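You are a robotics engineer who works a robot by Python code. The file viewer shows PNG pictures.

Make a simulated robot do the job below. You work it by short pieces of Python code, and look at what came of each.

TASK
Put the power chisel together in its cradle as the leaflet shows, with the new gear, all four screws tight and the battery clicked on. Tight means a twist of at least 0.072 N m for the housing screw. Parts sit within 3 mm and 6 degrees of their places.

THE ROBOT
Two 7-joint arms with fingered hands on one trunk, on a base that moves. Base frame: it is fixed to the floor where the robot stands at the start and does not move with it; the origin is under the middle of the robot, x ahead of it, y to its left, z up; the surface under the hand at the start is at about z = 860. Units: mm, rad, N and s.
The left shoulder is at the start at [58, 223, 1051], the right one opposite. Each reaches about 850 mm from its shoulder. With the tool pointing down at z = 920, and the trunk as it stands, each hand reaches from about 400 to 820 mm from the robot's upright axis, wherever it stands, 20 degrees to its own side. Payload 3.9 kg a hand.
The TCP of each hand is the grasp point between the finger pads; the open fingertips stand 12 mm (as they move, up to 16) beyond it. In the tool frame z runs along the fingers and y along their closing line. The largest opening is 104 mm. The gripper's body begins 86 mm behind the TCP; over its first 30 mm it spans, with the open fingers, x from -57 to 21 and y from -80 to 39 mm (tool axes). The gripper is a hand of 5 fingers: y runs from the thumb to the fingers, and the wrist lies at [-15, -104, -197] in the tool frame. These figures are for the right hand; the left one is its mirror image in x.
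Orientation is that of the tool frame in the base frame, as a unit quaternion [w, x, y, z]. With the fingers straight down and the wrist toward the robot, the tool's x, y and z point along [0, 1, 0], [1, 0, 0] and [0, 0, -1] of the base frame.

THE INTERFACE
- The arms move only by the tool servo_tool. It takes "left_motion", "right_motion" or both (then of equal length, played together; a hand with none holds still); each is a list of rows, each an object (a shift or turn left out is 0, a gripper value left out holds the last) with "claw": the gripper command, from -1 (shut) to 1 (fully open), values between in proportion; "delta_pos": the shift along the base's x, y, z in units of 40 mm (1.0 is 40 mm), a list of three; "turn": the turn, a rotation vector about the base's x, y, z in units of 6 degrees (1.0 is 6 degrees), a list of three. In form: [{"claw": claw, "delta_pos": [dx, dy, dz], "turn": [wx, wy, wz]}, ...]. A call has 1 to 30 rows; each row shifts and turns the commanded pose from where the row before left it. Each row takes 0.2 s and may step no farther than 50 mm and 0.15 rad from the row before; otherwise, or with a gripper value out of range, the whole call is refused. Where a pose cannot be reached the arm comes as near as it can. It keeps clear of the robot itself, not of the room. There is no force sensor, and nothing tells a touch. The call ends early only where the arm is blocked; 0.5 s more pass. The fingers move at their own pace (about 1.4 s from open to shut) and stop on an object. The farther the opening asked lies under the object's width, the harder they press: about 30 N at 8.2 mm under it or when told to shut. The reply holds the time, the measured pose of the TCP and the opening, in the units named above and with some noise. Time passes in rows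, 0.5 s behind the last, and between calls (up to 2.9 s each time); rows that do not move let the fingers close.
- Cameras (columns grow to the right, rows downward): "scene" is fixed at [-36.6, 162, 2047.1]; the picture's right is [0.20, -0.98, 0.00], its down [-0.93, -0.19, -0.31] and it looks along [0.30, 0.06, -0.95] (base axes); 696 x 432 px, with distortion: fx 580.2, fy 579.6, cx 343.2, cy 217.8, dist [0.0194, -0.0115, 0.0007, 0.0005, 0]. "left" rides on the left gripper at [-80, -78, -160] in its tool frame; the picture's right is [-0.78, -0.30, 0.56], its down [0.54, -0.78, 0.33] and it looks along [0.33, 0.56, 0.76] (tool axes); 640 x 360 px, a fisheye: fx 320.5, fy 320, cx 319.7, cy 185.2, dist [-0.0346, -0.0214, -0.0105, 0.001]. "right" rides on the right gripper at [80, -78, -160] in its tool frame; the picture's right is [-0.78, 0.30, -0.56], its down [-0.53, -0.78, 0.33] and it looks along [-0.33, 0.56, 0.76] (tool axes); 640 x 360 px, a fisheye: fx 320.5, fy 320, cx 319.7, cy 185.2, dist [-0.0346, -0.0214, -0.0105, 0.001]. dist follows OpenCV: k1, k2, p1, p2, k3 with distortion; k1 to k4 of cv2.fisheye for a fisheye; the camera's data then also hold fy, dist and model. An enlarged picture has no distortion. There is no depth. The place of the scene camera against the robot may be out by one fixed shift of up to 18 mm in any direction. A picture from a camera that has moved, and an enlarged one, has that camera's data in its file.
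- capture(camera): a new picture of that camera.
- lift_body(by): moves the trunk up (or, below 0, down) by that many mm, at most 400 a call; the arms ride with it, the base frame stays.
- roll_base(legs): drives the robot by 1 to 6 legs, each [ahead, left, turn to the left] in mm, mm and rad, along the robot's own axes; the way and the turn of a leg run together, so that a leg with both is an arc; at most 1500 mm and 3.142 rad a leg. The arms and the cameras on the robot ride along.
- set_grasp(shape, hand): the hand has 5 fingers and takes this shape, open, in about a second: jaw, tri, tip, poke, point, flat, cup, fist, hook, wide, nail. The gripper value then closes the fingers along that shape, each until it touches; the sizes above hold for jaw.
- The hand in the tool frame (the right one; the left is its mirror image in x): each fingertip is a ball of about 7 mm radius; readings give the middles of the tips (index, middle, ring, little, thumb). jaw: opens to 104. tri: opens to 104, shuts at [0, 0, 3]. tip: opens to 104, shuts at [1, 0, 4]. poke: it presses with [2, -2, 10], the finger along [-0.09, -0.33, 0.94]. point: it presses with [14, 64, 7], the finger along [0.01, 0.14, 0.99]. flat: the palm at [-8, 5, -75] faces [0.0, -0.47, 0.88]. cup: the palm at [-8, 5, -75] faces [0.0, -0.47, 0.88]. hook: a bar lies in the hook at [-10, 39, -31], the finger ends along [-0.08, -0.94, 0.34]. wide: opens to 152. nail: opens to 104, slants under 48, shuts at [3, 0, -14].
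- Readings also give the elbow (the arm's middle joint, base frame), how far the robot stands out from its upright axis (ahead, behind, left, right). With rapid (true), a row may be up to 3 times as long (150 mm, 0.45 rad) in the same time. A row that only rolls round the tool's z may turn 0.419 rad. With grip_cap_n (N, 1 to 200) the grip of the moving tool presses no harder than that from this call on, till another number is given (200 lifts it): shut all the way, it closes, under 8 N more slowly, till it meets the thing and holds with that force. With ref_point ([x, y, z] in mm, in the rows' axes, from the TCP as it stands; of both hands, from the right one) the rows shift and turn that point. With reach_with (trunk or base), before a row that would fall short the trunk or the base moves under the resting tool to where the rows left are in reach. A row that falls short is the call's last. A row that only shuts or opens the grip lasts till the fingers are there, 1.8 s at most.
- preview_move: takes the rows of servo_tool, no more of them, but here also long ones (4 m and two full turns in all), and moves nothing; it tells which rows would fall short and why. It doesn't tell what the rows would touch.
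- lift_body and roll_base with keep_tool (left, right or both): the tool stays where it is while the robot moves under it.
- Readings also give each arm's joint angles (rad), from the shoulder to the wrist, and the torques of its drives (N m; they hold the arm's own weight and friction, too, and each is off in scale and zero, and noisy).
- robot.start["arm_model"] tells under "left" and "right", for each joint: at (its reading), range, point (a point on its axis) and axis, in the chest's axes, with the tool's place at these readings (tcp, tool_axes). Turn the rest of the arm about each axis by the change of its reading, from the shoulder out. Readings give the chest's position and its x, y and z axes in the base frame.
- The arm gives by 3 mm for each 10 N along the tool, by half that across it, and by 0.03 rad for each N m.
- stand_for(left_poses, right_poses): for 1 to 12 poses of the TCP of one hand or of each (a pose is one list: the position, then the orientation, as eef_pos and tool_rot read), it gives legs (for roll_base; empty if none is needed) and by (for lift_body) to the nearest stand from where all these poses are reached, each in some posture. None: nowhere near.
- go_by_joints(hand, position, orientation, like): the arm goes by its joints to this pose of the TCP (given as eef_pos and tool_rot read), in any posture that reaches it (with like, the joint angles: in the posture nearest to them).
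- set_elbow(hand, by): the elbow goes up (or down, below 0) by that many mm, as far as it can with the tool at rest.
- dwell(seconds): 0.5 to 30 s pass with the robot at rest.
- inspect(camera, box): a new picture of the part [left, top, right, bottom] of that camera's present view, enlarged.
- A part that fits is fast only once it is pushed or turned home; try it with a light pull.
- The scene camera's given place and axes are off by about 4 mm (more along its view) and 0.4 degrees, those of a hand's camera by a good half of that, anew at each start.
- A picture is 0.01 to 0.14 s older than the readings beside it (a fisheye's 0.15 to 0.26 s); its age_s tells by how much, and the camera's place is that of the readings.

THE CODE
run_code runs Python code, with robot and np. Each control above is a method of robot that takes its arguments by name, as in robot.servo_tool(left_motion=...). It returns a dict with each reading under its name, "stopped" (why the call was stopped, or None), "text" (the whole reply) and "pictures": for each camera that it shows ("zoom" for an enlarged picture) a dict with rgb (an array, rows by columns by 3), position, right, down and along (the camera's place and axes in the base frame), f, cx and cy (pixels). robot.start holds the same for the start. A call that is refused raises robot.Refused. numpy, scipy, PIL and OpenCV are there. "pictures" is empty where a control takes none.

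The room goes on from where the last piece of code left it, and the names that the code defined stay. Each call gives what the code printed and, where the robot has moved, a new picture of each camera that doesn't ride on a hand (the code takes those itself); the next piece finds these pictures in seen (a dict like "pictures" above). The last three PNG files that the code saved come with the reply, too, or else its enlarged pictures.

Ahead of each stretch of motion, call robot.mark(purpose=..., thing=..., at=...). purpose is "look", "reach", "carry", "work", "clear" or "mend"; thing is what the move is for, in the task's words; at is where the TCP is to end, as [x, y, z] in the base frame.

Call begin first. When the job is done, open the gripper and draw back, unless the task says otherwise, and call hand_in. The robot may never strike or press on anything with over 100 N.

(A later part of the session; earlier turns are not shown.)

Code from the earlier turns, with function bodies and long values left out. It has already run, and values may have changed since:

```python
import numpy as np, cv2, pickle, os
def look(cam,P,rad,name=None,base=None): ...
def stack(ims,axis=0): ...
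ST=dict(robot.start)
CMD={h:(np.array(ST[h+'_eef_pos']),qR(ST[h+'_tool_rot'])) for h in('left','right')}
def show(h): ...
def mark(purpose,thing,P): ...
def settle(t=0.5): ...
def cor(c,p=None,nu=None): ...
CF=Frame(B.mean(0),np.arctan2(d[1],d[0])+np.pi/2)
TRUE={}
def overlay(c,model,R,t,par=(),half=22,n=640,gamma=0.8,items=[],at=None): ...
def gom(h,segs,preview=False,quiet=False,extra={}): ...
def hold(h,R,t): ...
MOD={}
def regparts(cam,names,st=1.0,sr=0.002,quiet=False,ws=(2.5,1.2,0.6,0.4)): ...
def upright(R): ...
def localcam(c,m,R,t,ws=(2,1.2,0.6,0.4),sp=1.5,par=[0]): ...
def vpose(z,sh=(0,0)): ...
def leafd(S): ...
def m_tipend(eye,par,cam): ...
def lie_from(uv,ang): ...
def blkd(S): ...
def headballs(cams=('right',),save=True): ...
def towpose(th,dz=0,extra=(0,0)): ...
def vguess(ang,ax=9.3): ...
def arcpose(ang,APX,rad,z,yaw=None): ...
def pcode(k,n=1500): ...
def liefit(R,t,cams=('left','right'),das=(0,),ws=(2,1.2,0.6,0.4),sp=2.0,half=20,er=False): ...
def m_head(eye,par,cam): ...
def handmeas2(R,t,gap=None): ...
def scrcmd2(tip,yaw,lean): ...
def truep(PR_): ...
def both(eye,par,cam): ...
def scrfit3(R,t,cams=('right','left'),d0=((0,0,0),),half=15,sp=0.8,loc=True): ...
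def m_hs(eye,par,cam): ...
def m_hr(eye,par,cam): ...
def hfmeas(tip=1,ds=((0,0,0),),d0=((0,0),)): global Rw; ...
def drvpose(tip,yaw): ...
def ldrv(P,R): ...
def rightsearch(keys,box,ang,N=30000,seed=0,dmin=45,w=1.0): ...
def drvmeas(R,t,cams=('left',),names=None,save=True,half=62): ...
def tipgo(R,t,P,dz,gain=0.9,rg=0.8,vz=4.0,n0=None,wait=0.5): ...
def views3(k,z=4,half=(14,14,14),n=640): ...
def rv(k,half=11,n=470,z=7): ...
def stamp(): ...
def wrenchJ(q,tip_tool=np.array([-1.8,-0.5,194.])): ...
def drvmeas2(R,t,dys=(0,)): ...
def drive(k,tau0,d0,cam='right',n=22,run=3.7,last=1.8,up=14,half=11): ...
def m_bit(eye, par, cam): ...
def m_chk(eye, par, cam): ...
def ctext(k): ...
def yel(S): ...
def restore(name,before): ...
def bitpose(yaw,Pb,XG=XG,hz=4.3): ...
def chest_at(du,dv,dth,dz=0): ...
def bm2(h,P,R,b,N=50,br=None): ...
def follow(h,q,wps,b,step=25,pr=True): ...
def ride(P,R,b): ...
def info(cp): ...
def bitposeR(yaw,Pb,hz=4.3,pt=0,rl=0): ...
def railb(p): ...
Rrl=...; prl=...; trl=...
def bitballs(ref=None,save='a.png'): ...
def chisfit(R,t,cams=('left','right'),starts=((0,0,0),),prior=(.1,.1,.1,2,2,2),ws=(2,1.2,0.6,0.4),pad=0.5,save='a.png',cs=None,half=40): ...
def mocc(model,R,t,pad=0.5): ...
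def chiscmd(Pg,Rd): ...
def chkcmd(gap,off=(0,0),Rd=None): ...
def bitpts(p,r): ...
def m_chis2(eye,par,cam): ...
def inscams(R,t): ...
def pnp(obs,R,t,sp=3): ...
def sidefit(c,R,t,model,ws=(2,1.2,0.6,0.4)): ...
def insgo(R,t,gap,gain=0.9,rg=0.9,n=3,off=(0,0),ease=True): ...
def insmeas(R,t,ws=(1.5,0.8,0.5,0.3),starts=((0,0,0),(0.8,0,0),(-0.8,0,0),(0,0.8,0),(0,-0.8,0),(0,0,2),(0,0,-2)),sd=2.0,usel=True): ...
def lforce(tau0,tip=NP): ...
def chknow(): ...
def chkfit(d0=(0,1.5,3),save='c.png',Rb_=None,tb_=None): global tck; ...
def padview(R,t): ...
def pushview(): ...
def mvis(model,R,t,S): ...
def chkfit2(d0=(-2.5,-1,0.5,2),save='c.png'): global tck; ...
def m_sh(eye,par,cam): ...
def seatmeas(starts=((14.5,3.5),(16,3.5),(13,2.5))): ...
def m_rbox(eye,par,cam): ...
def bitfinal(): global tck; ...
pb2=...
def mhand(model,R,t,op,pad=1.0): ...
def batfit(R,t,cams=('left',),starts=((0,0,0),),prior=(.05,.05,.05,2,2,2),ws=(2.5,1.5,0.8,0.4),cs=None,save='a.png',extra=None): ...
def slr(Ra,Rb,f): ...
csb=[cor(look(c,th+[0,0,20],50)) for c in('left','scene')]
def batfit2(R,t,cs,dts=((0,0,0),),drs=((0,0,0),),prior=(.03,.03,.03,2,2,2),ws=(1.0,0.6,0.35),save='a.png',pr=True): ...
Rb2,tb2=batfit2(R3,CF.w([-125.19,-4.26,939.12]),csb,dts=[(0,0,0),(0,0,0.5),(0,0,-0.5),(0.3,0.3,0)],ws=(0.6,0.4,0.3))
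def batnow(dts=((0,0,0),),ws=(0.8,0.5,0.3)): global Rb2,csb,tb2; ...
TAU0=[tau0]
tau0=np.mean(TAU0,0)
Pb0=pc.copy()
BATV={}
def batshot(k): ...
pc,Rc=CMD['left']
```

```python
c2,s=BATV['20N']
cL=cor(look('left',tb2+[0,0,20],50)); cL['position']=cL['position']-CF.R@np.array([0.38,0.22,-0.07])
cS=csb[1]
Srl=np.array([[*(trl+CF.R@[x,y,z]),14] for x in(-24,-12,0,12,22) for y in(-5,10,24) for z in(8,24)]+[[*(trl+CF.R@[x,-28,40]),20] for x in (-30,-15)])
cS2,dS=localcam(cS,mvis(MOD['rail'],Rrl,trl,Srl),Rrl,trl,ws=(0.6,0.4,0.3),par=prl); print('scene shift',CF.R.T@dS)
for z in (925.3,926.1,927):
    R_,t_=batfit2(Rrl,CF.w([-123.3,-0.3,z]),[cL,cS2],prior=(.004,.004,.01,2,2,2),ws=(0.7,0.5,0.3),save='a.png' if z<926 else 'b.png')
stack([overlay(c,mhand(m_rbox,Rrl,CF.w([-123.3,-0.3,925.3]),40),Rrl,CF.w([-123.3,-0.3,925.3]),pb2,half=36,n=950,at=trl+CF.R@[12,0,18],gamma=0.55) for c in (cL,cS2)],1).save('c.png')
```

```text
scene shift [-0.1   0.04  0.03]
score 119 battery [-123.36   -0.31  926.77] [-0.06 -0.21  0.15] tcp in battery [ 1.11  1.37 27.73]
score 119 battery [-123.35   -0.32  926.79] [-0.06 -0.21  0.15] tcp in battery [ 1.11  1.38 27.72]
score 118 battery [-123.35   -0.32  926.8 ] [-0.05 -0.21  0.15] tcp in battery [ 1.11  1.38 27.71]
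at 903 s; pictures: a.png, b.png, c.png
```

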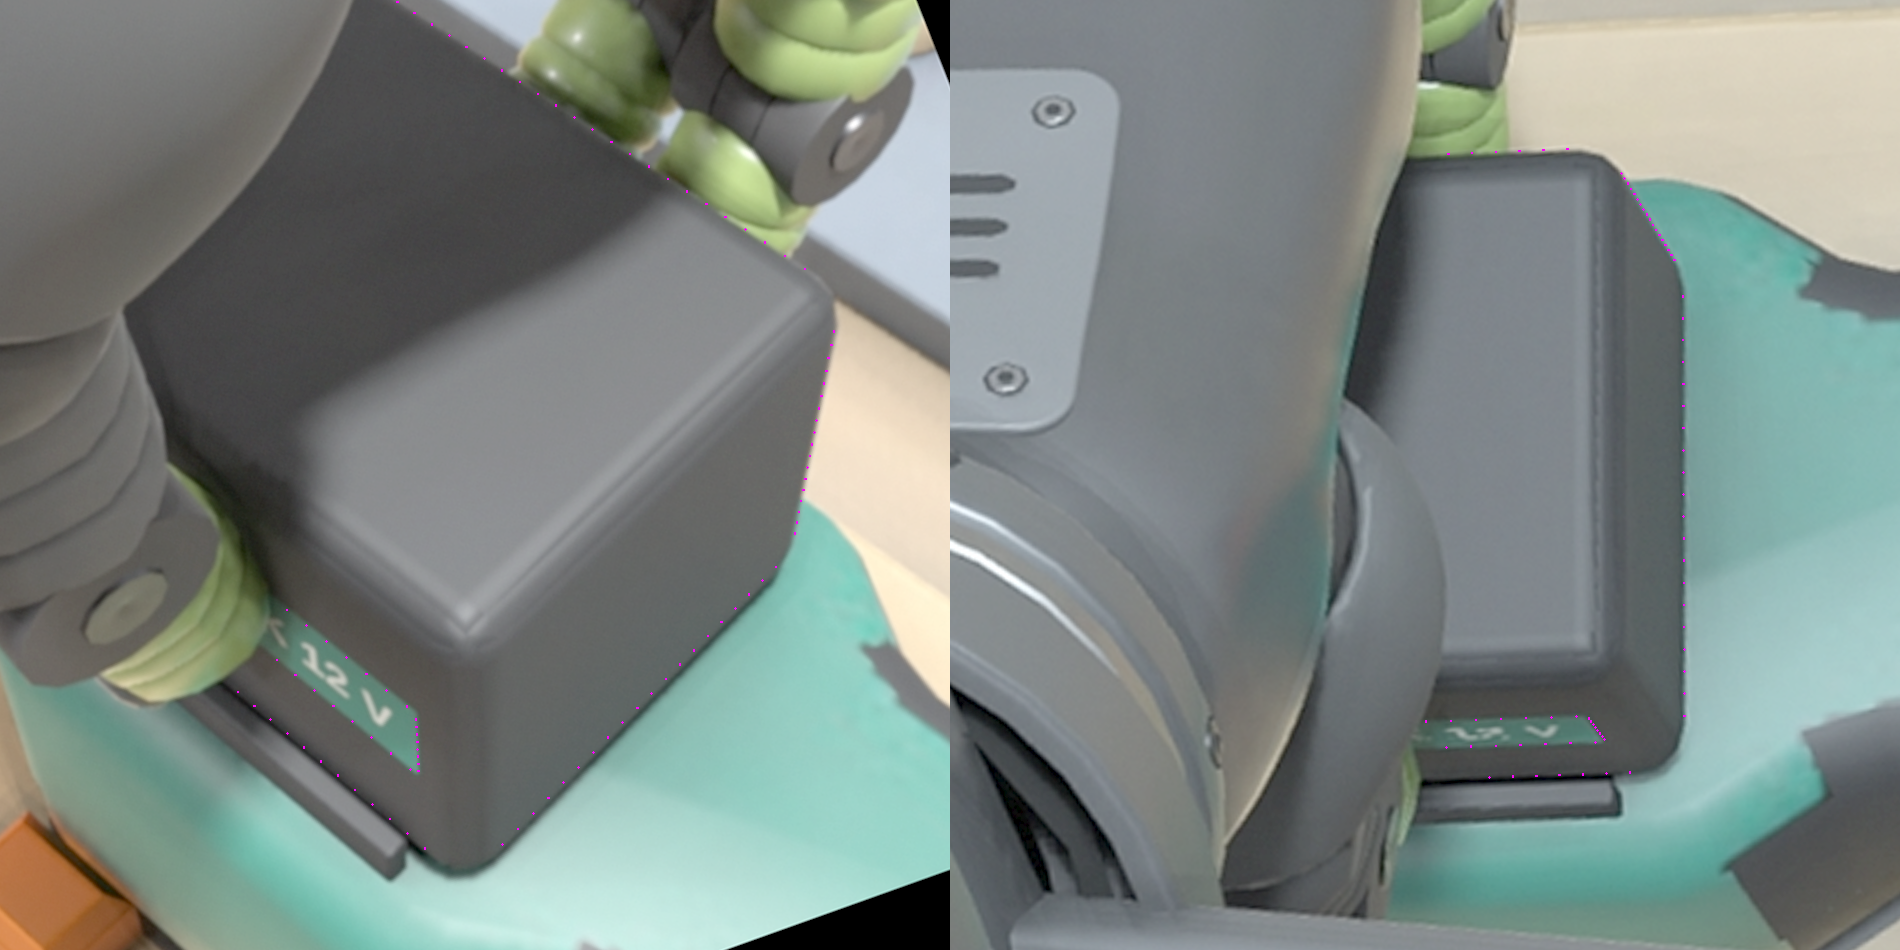

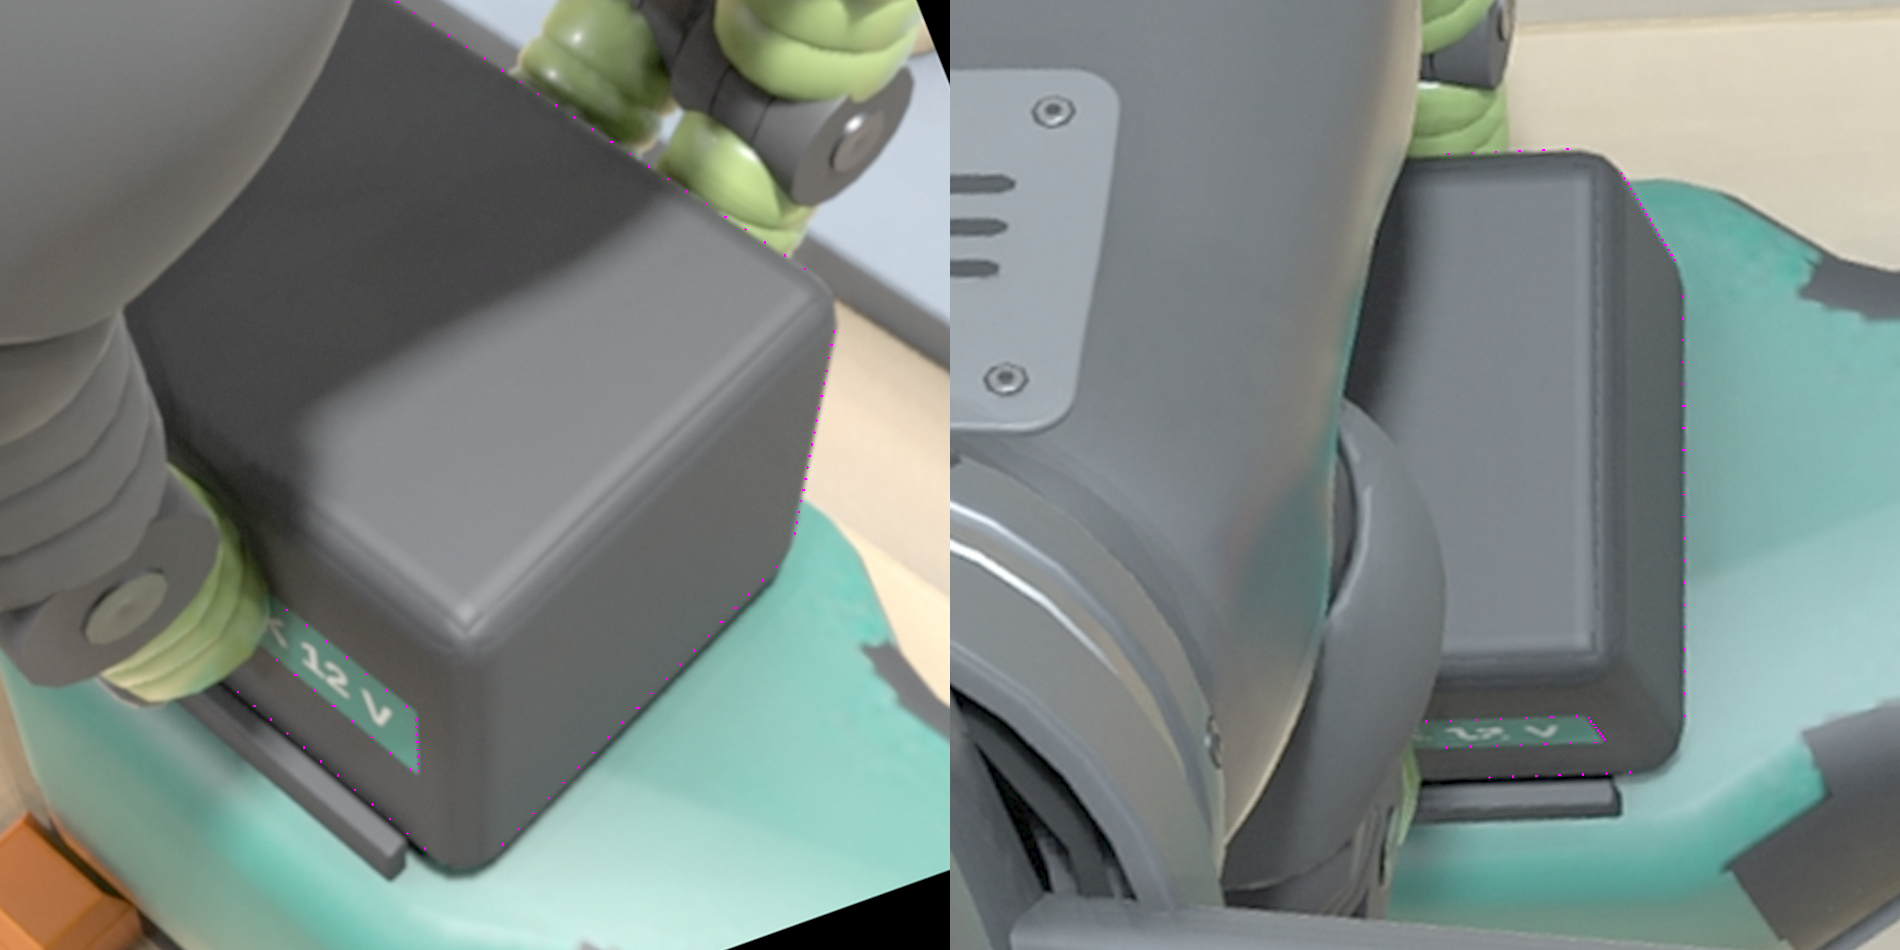

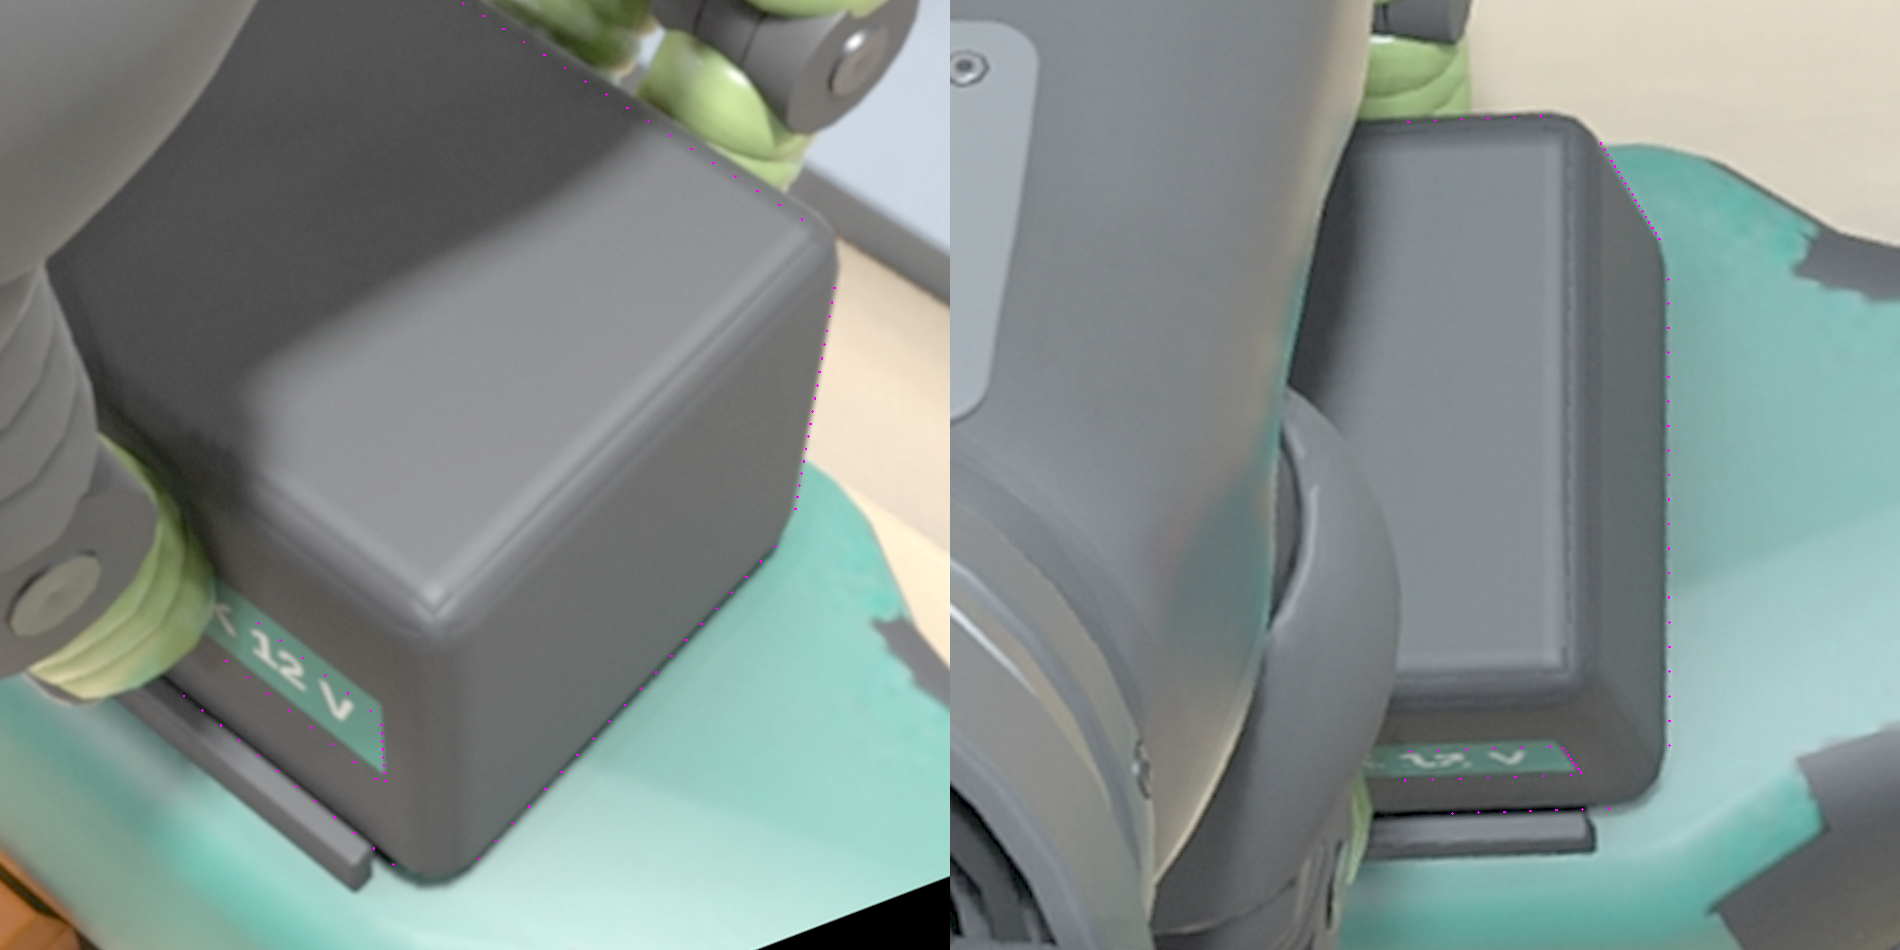

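```python
def batrel(tag,t0=None):
    global Rb2,tb2
    bl=regparts('left',['boltFL','boltBL','boltFR','boltBR','blk','Lhn','Lhf','Lnn','Ldn'])
    cL=cor(look('left',tb2+[0,0,20],50)); cS=cor(look('scene',tb2+[0,0,20],50))
    mo=mvis(MOD['rail'],Rrl,trl,np.array([[*(trl+CF.R@[x,y,z]),14] for x in(-24,-12,0,12,22) for y in(-5,10,24) for z in(8,24)]+[[*(trl+CF.R@[0,-32,z]),12] for z in (24,34,44)]))
    cL2,d=localcam(cL,mo,Rrl,trl,ws=(1.5,0.8,0.5,0.3),par=prl); cS2,dS=localcam(cS,mvis(MOD['rail'],Rrl,trl,Srl),Rrl,trl,ws=(1,0.6,0.4,0.3),par=prl)
    print('rail seen shifted: left',CF.R.T@d,'scene',CF.R.T@dS); BATV[tag]=(cL,cS,cL2,cS2)
    R_,t_=batfit2(Rrl,CF.w([-123.35,-0.32,926.8]),[cL2,cS2],dts=((0,0,0),(0,0,1),(0,0,2),(0,0,3),(0,0,-1)),prior=(.01,.01,.01,2,2,2),ws=(0.7,0.5,0.3))
    stack([overlay(c,MOD['rail'],Rrl,trl,prl,half=32,n=950,at=trl+CF.R@[12,-20*(c['cam']=='left'),5],gamma=0.5) for c in (cL,cS)],1).save('b.png')
    return R_,t_
pc,Rc=CMD['left']
Pup=pc.copy(); Pup[2]=Pb0[2]+1.2
r=gom('left',[([(Pup,Rc)],dict(n=4))],quiet=True)
print('F',lforce(tau0,(0,0,0)))
settle(0.5); show('left'); print('F',lforce(tau0,(0,0,0)))
_=batrel('pull')
```

```text
F [ 2.14  1.06 -3.78]
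left t 905.2 uvz [-123.35   -1.04  955.7 ] yaw -0.19 err [-1.62 -4.56 -3.95] [-0.1  -0.08 -0.07] open 39.2 tri stopped None
   q [ 1.43  1.34 -1.8   2.31  0.64 -1.04  1.26] tau [10.35  2.66  6.8   1.11 -1.24 -0.27 -0.03] elbow [-373. -279. 1234.]
   tips [[-8.5, 28.2, 4.0], [9.1, 27.9, 3.5], [24.9, -4.2, -65.6], [37.8, -5.8, -70.7], [0.0, -28.1, 3.2]]
F [ 2.66  1.03 -4.6 ]
  left true [-123.53    0.23  965.78] yaw -0.10 true-cmd [-1.8  -3.29  6.13] boltFL 0/3 boltBR 9/14 blk 106/146 Lhn 25/59 Lhf 6/22 Lnn 25/71 Ldn 1/5
rail seen shifted: left [ 0.27 -0.28 -0.24] scene [-0.12 -0.04  0.01]
score 70 battery [-122.97   -1.03  929.01] [-0.1  -0.58 -0.22] tcp in battery [-0.2   1.11 36.77]
score 69 battery [-123.45   -0.32  925.62] [-0.18 -0.45 -0.31] tcp in battery [ 0.23  0.33 40.16]
score 69 battery [-122.95   -1.05  929.15] [-0.1  -0.56 -0.19] tcp in battery [-0.23  1.16 36.63]
score 66 battery [-123.52   -0.19  925.15] [-0.19 -0.48 -0.34] tcp in battery [ 0.33  0.18 40.62]
at 905 s; pictures: scene, a.png, b.png
```

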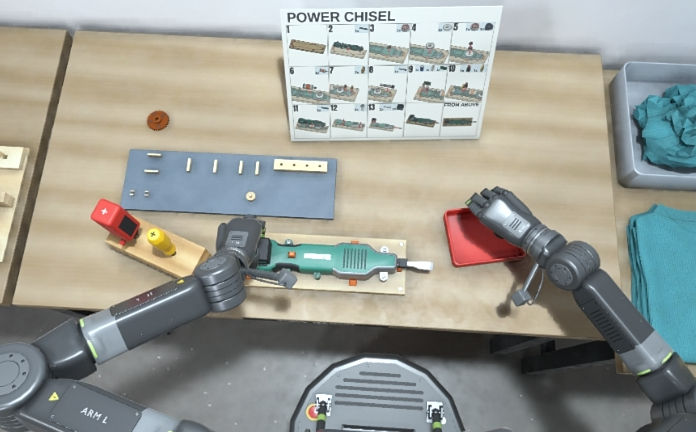

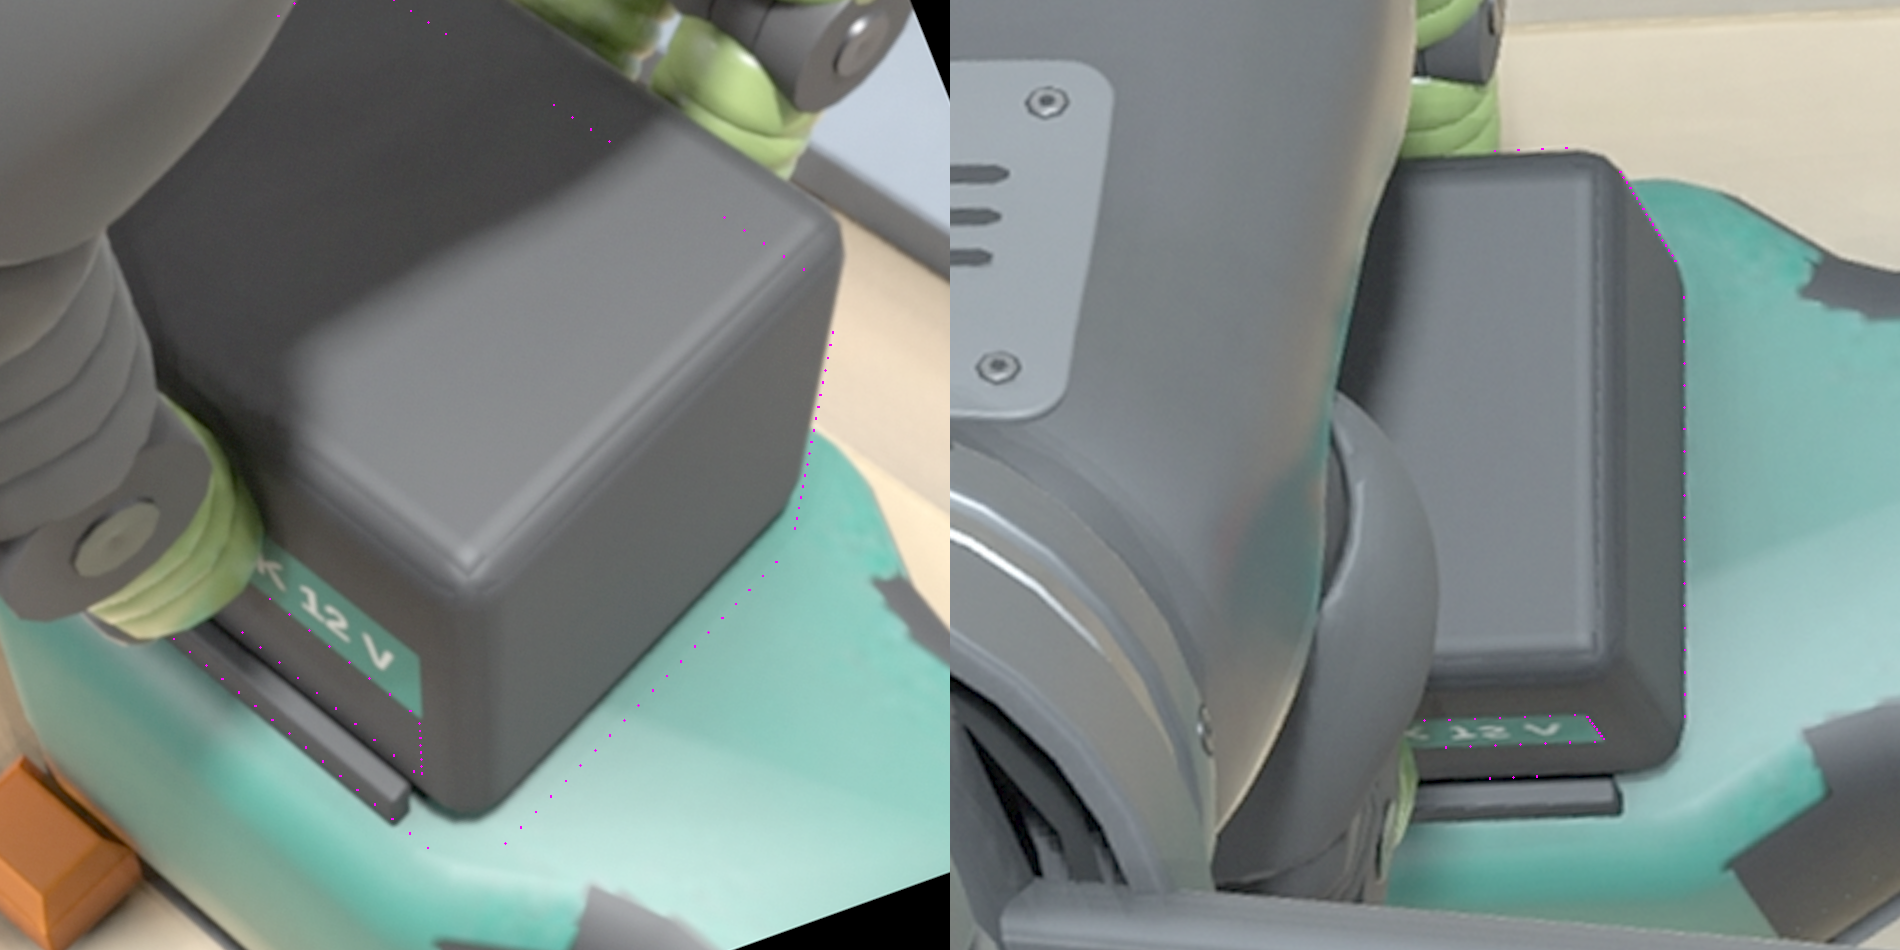

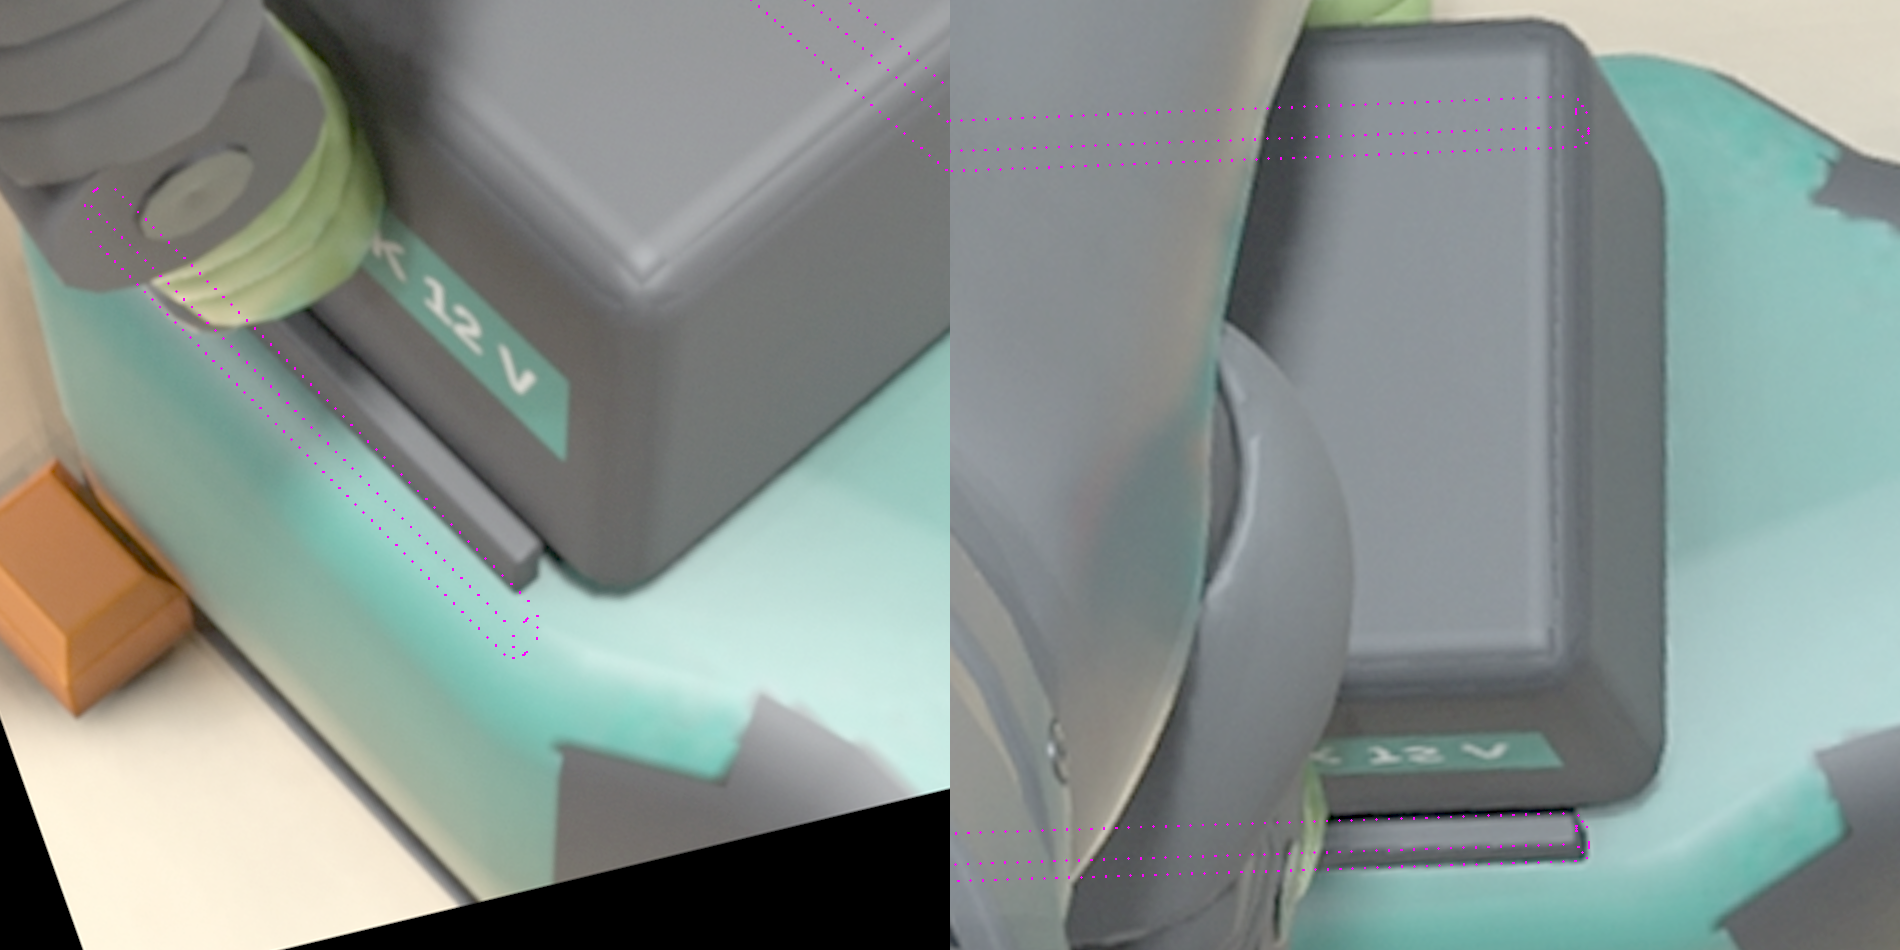

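```python
TRUE['left']=(CF.R@np.array([-1.3,-3.3,-3.2]),TRUE['left'][1])
_=batrel('pull')
```

```text
left true [-122.68   -0.16  956.41] yaw -0.11 true-cmd [-0.95 -3.68 -3.24] boltFL 25/50 boltBR 48/50 blk 260/260 Lhn 51/104 Lhf 36/80 Lnn 49/111 Ldn 22/30
rail seen shifted: left [ 0.38 -0.23 -0.28] scene [-0.11 -0.04  0.01]
score 118 battery [-123.29   -0.5   926.96] [-0.01 -0.37 -0.21] tcp in battery [ 0.8   0.23 29.44]
score 116 battery [-123.28   -0.54  927.03] [ 0.01 -0.35 -0.24] tcp in battery [ 0.77  0.26 29.38]
score 116 battery [-123.27   -0.55  927.04] [ 0.02 -0.35 -0.23] tcp in battery [ 0.77  0.27 29.37]
score 115 battery [-123.28   -0.53  927.01] [ 0.01 -0.35 -0.23] tcp in battery [ 0.78  0.26 29.4 ]
at 905 s; pictures: a.png, b.png
```

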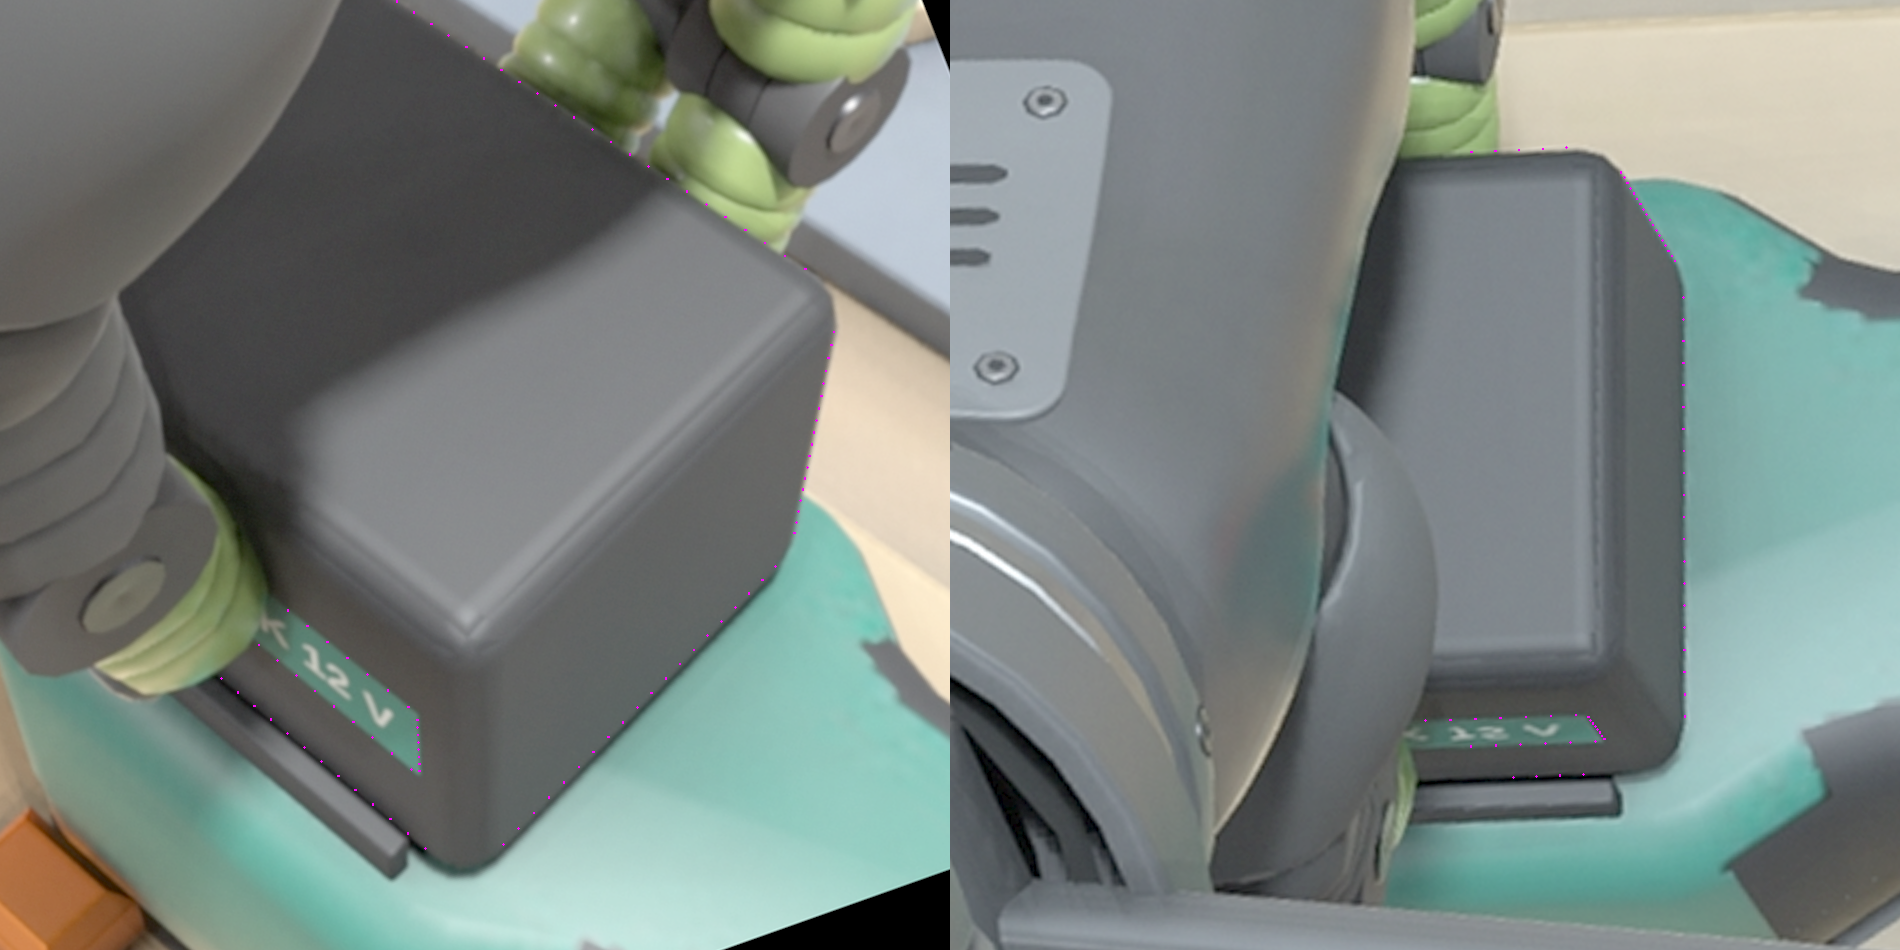

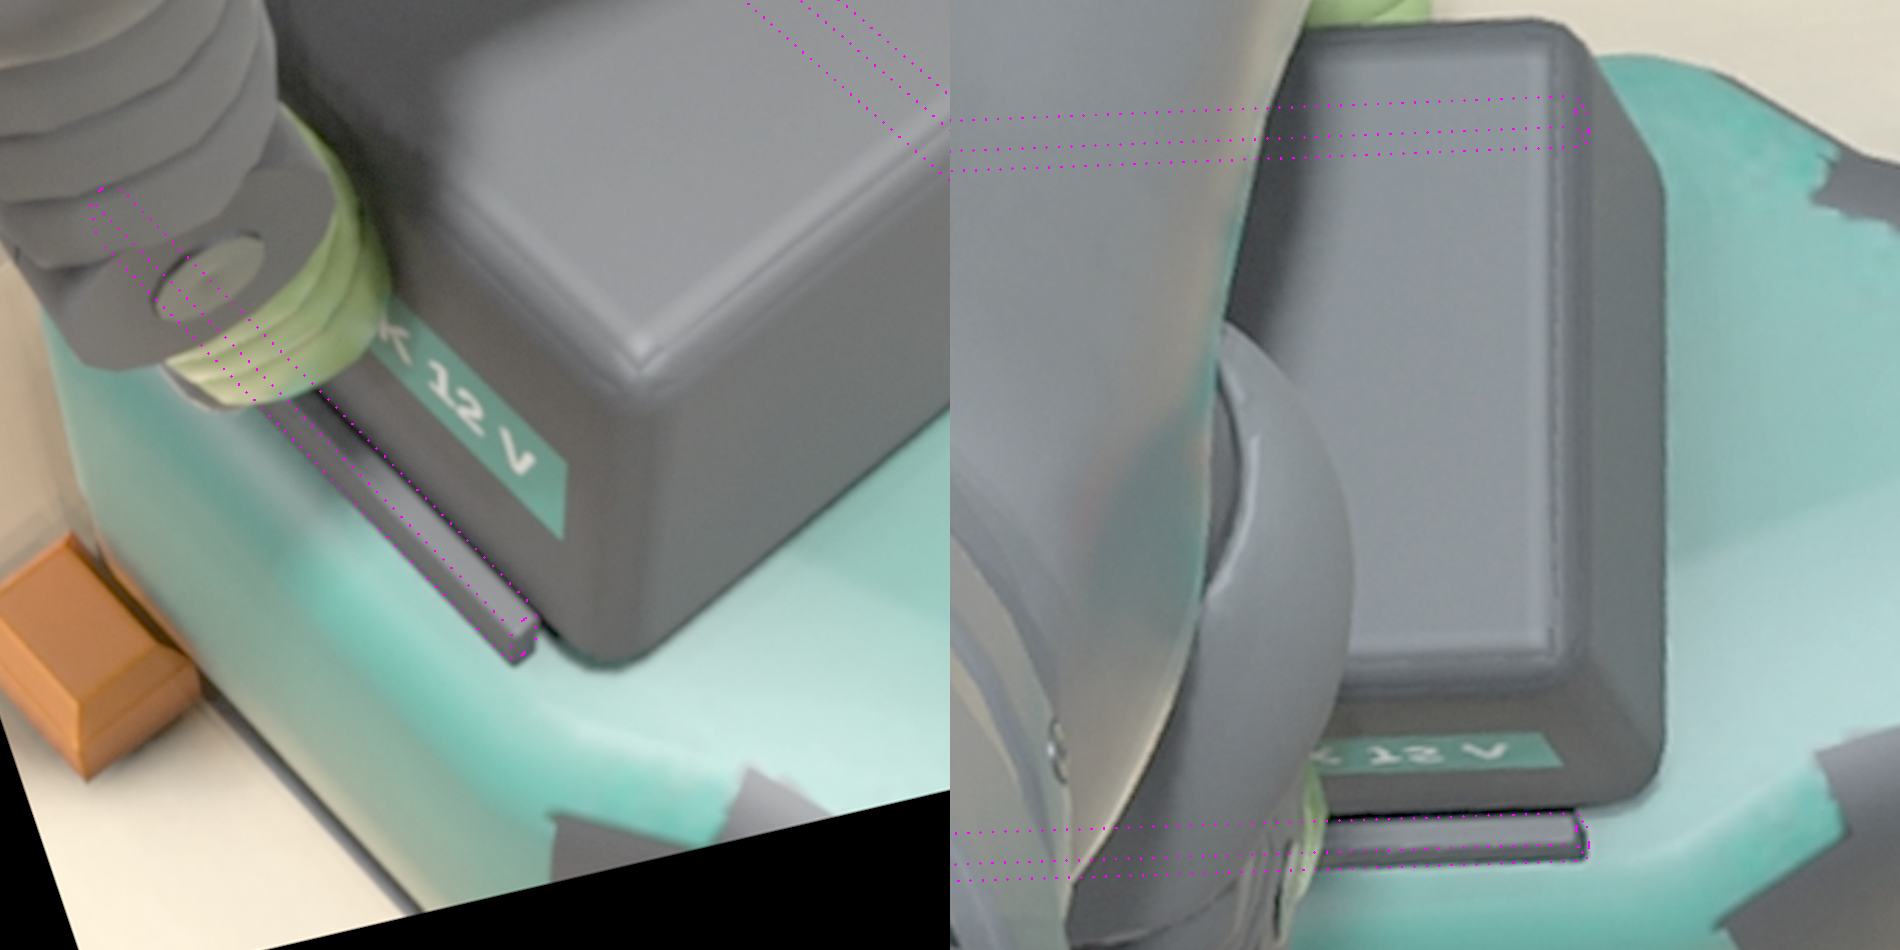

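```python
pc,Rc=CMD['left']
r=gom('left',[([(pc+[0,0,3.0],Rc)],dict(n=2,ease=False))],quiet=True)
print('F',lforce(tau0,(0,0,0)))
settle(0.5); show('left'); print('F',lforce(tau0,(0,0,0)))
TRUE['left']=(CF.R@np.array([-1.0,-3.6,ST['left_eef_pos'][2]+0.7-CMD['left'][0][2]]),TRUE['left'][1])
_=batrel('pull2')
```

```text
F [ 4.88  1.42 -9.41]
left t 906.6 uvz [-123.24   -0.96  957.9 ] yaw -0.27 err [-1.5  -4.48 -4.75] [-0.36 -0.3  -0.15] open 38.4 tri stopped None
   q [ 1.43  1.35 -1.79  2.31  0.65 -1.04  1.25] tau [11.55  3.93  7.83  0.72 -1.73 -0.4  -0.05] elbow [-373. -280. 1233.]
   tips [[-9.1, 28.4, 4.8], [7.5, 27.6, 4.3], [24.9, -4.2, -65.6], [37.8, -5.8, -70.7], [-0.9, -27.9, 3.3]]
F [ 4.22  0.38 -7.7 ]
  left true [-122.74   -0.43  958.16] yaw -0.16 true-cmd [-1.01 -3.95 -4.49] boltFL 25/50 boltBR 49/50 blk 260/260 Lhn 53/104 Lhf 13/76 Lnn 81/119 Ldn 26/30
rail seen shifted: left [ 0.28 -0.17 -0.2 ] scene [-0.1  -0.16 -0.02]
score 113 battery [-123.26   -0.49  927.25] [-0.02 -0.14 -0.19] tcp in battery [ 0.59 -0.05 30.91]
score 113 battery [-123.22   -0.56  927.49] [ 0.03 -0.16 -0.14] tcp in battery [ 0.56  0.05 30.67]
score 112 battery [-123.27   -0.48  927.23] [-0.03 -0.14 -0.19] tcp in battery [ 0.6  -0.06 30.93]
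score 112 battery [-123.24   -0.52  927.32] [-0.01 -0.15 -0.17] tcp in battery [ 0.58 -0.01 30.84]
at 907 s; pictures: scene, a.png, b.png
```

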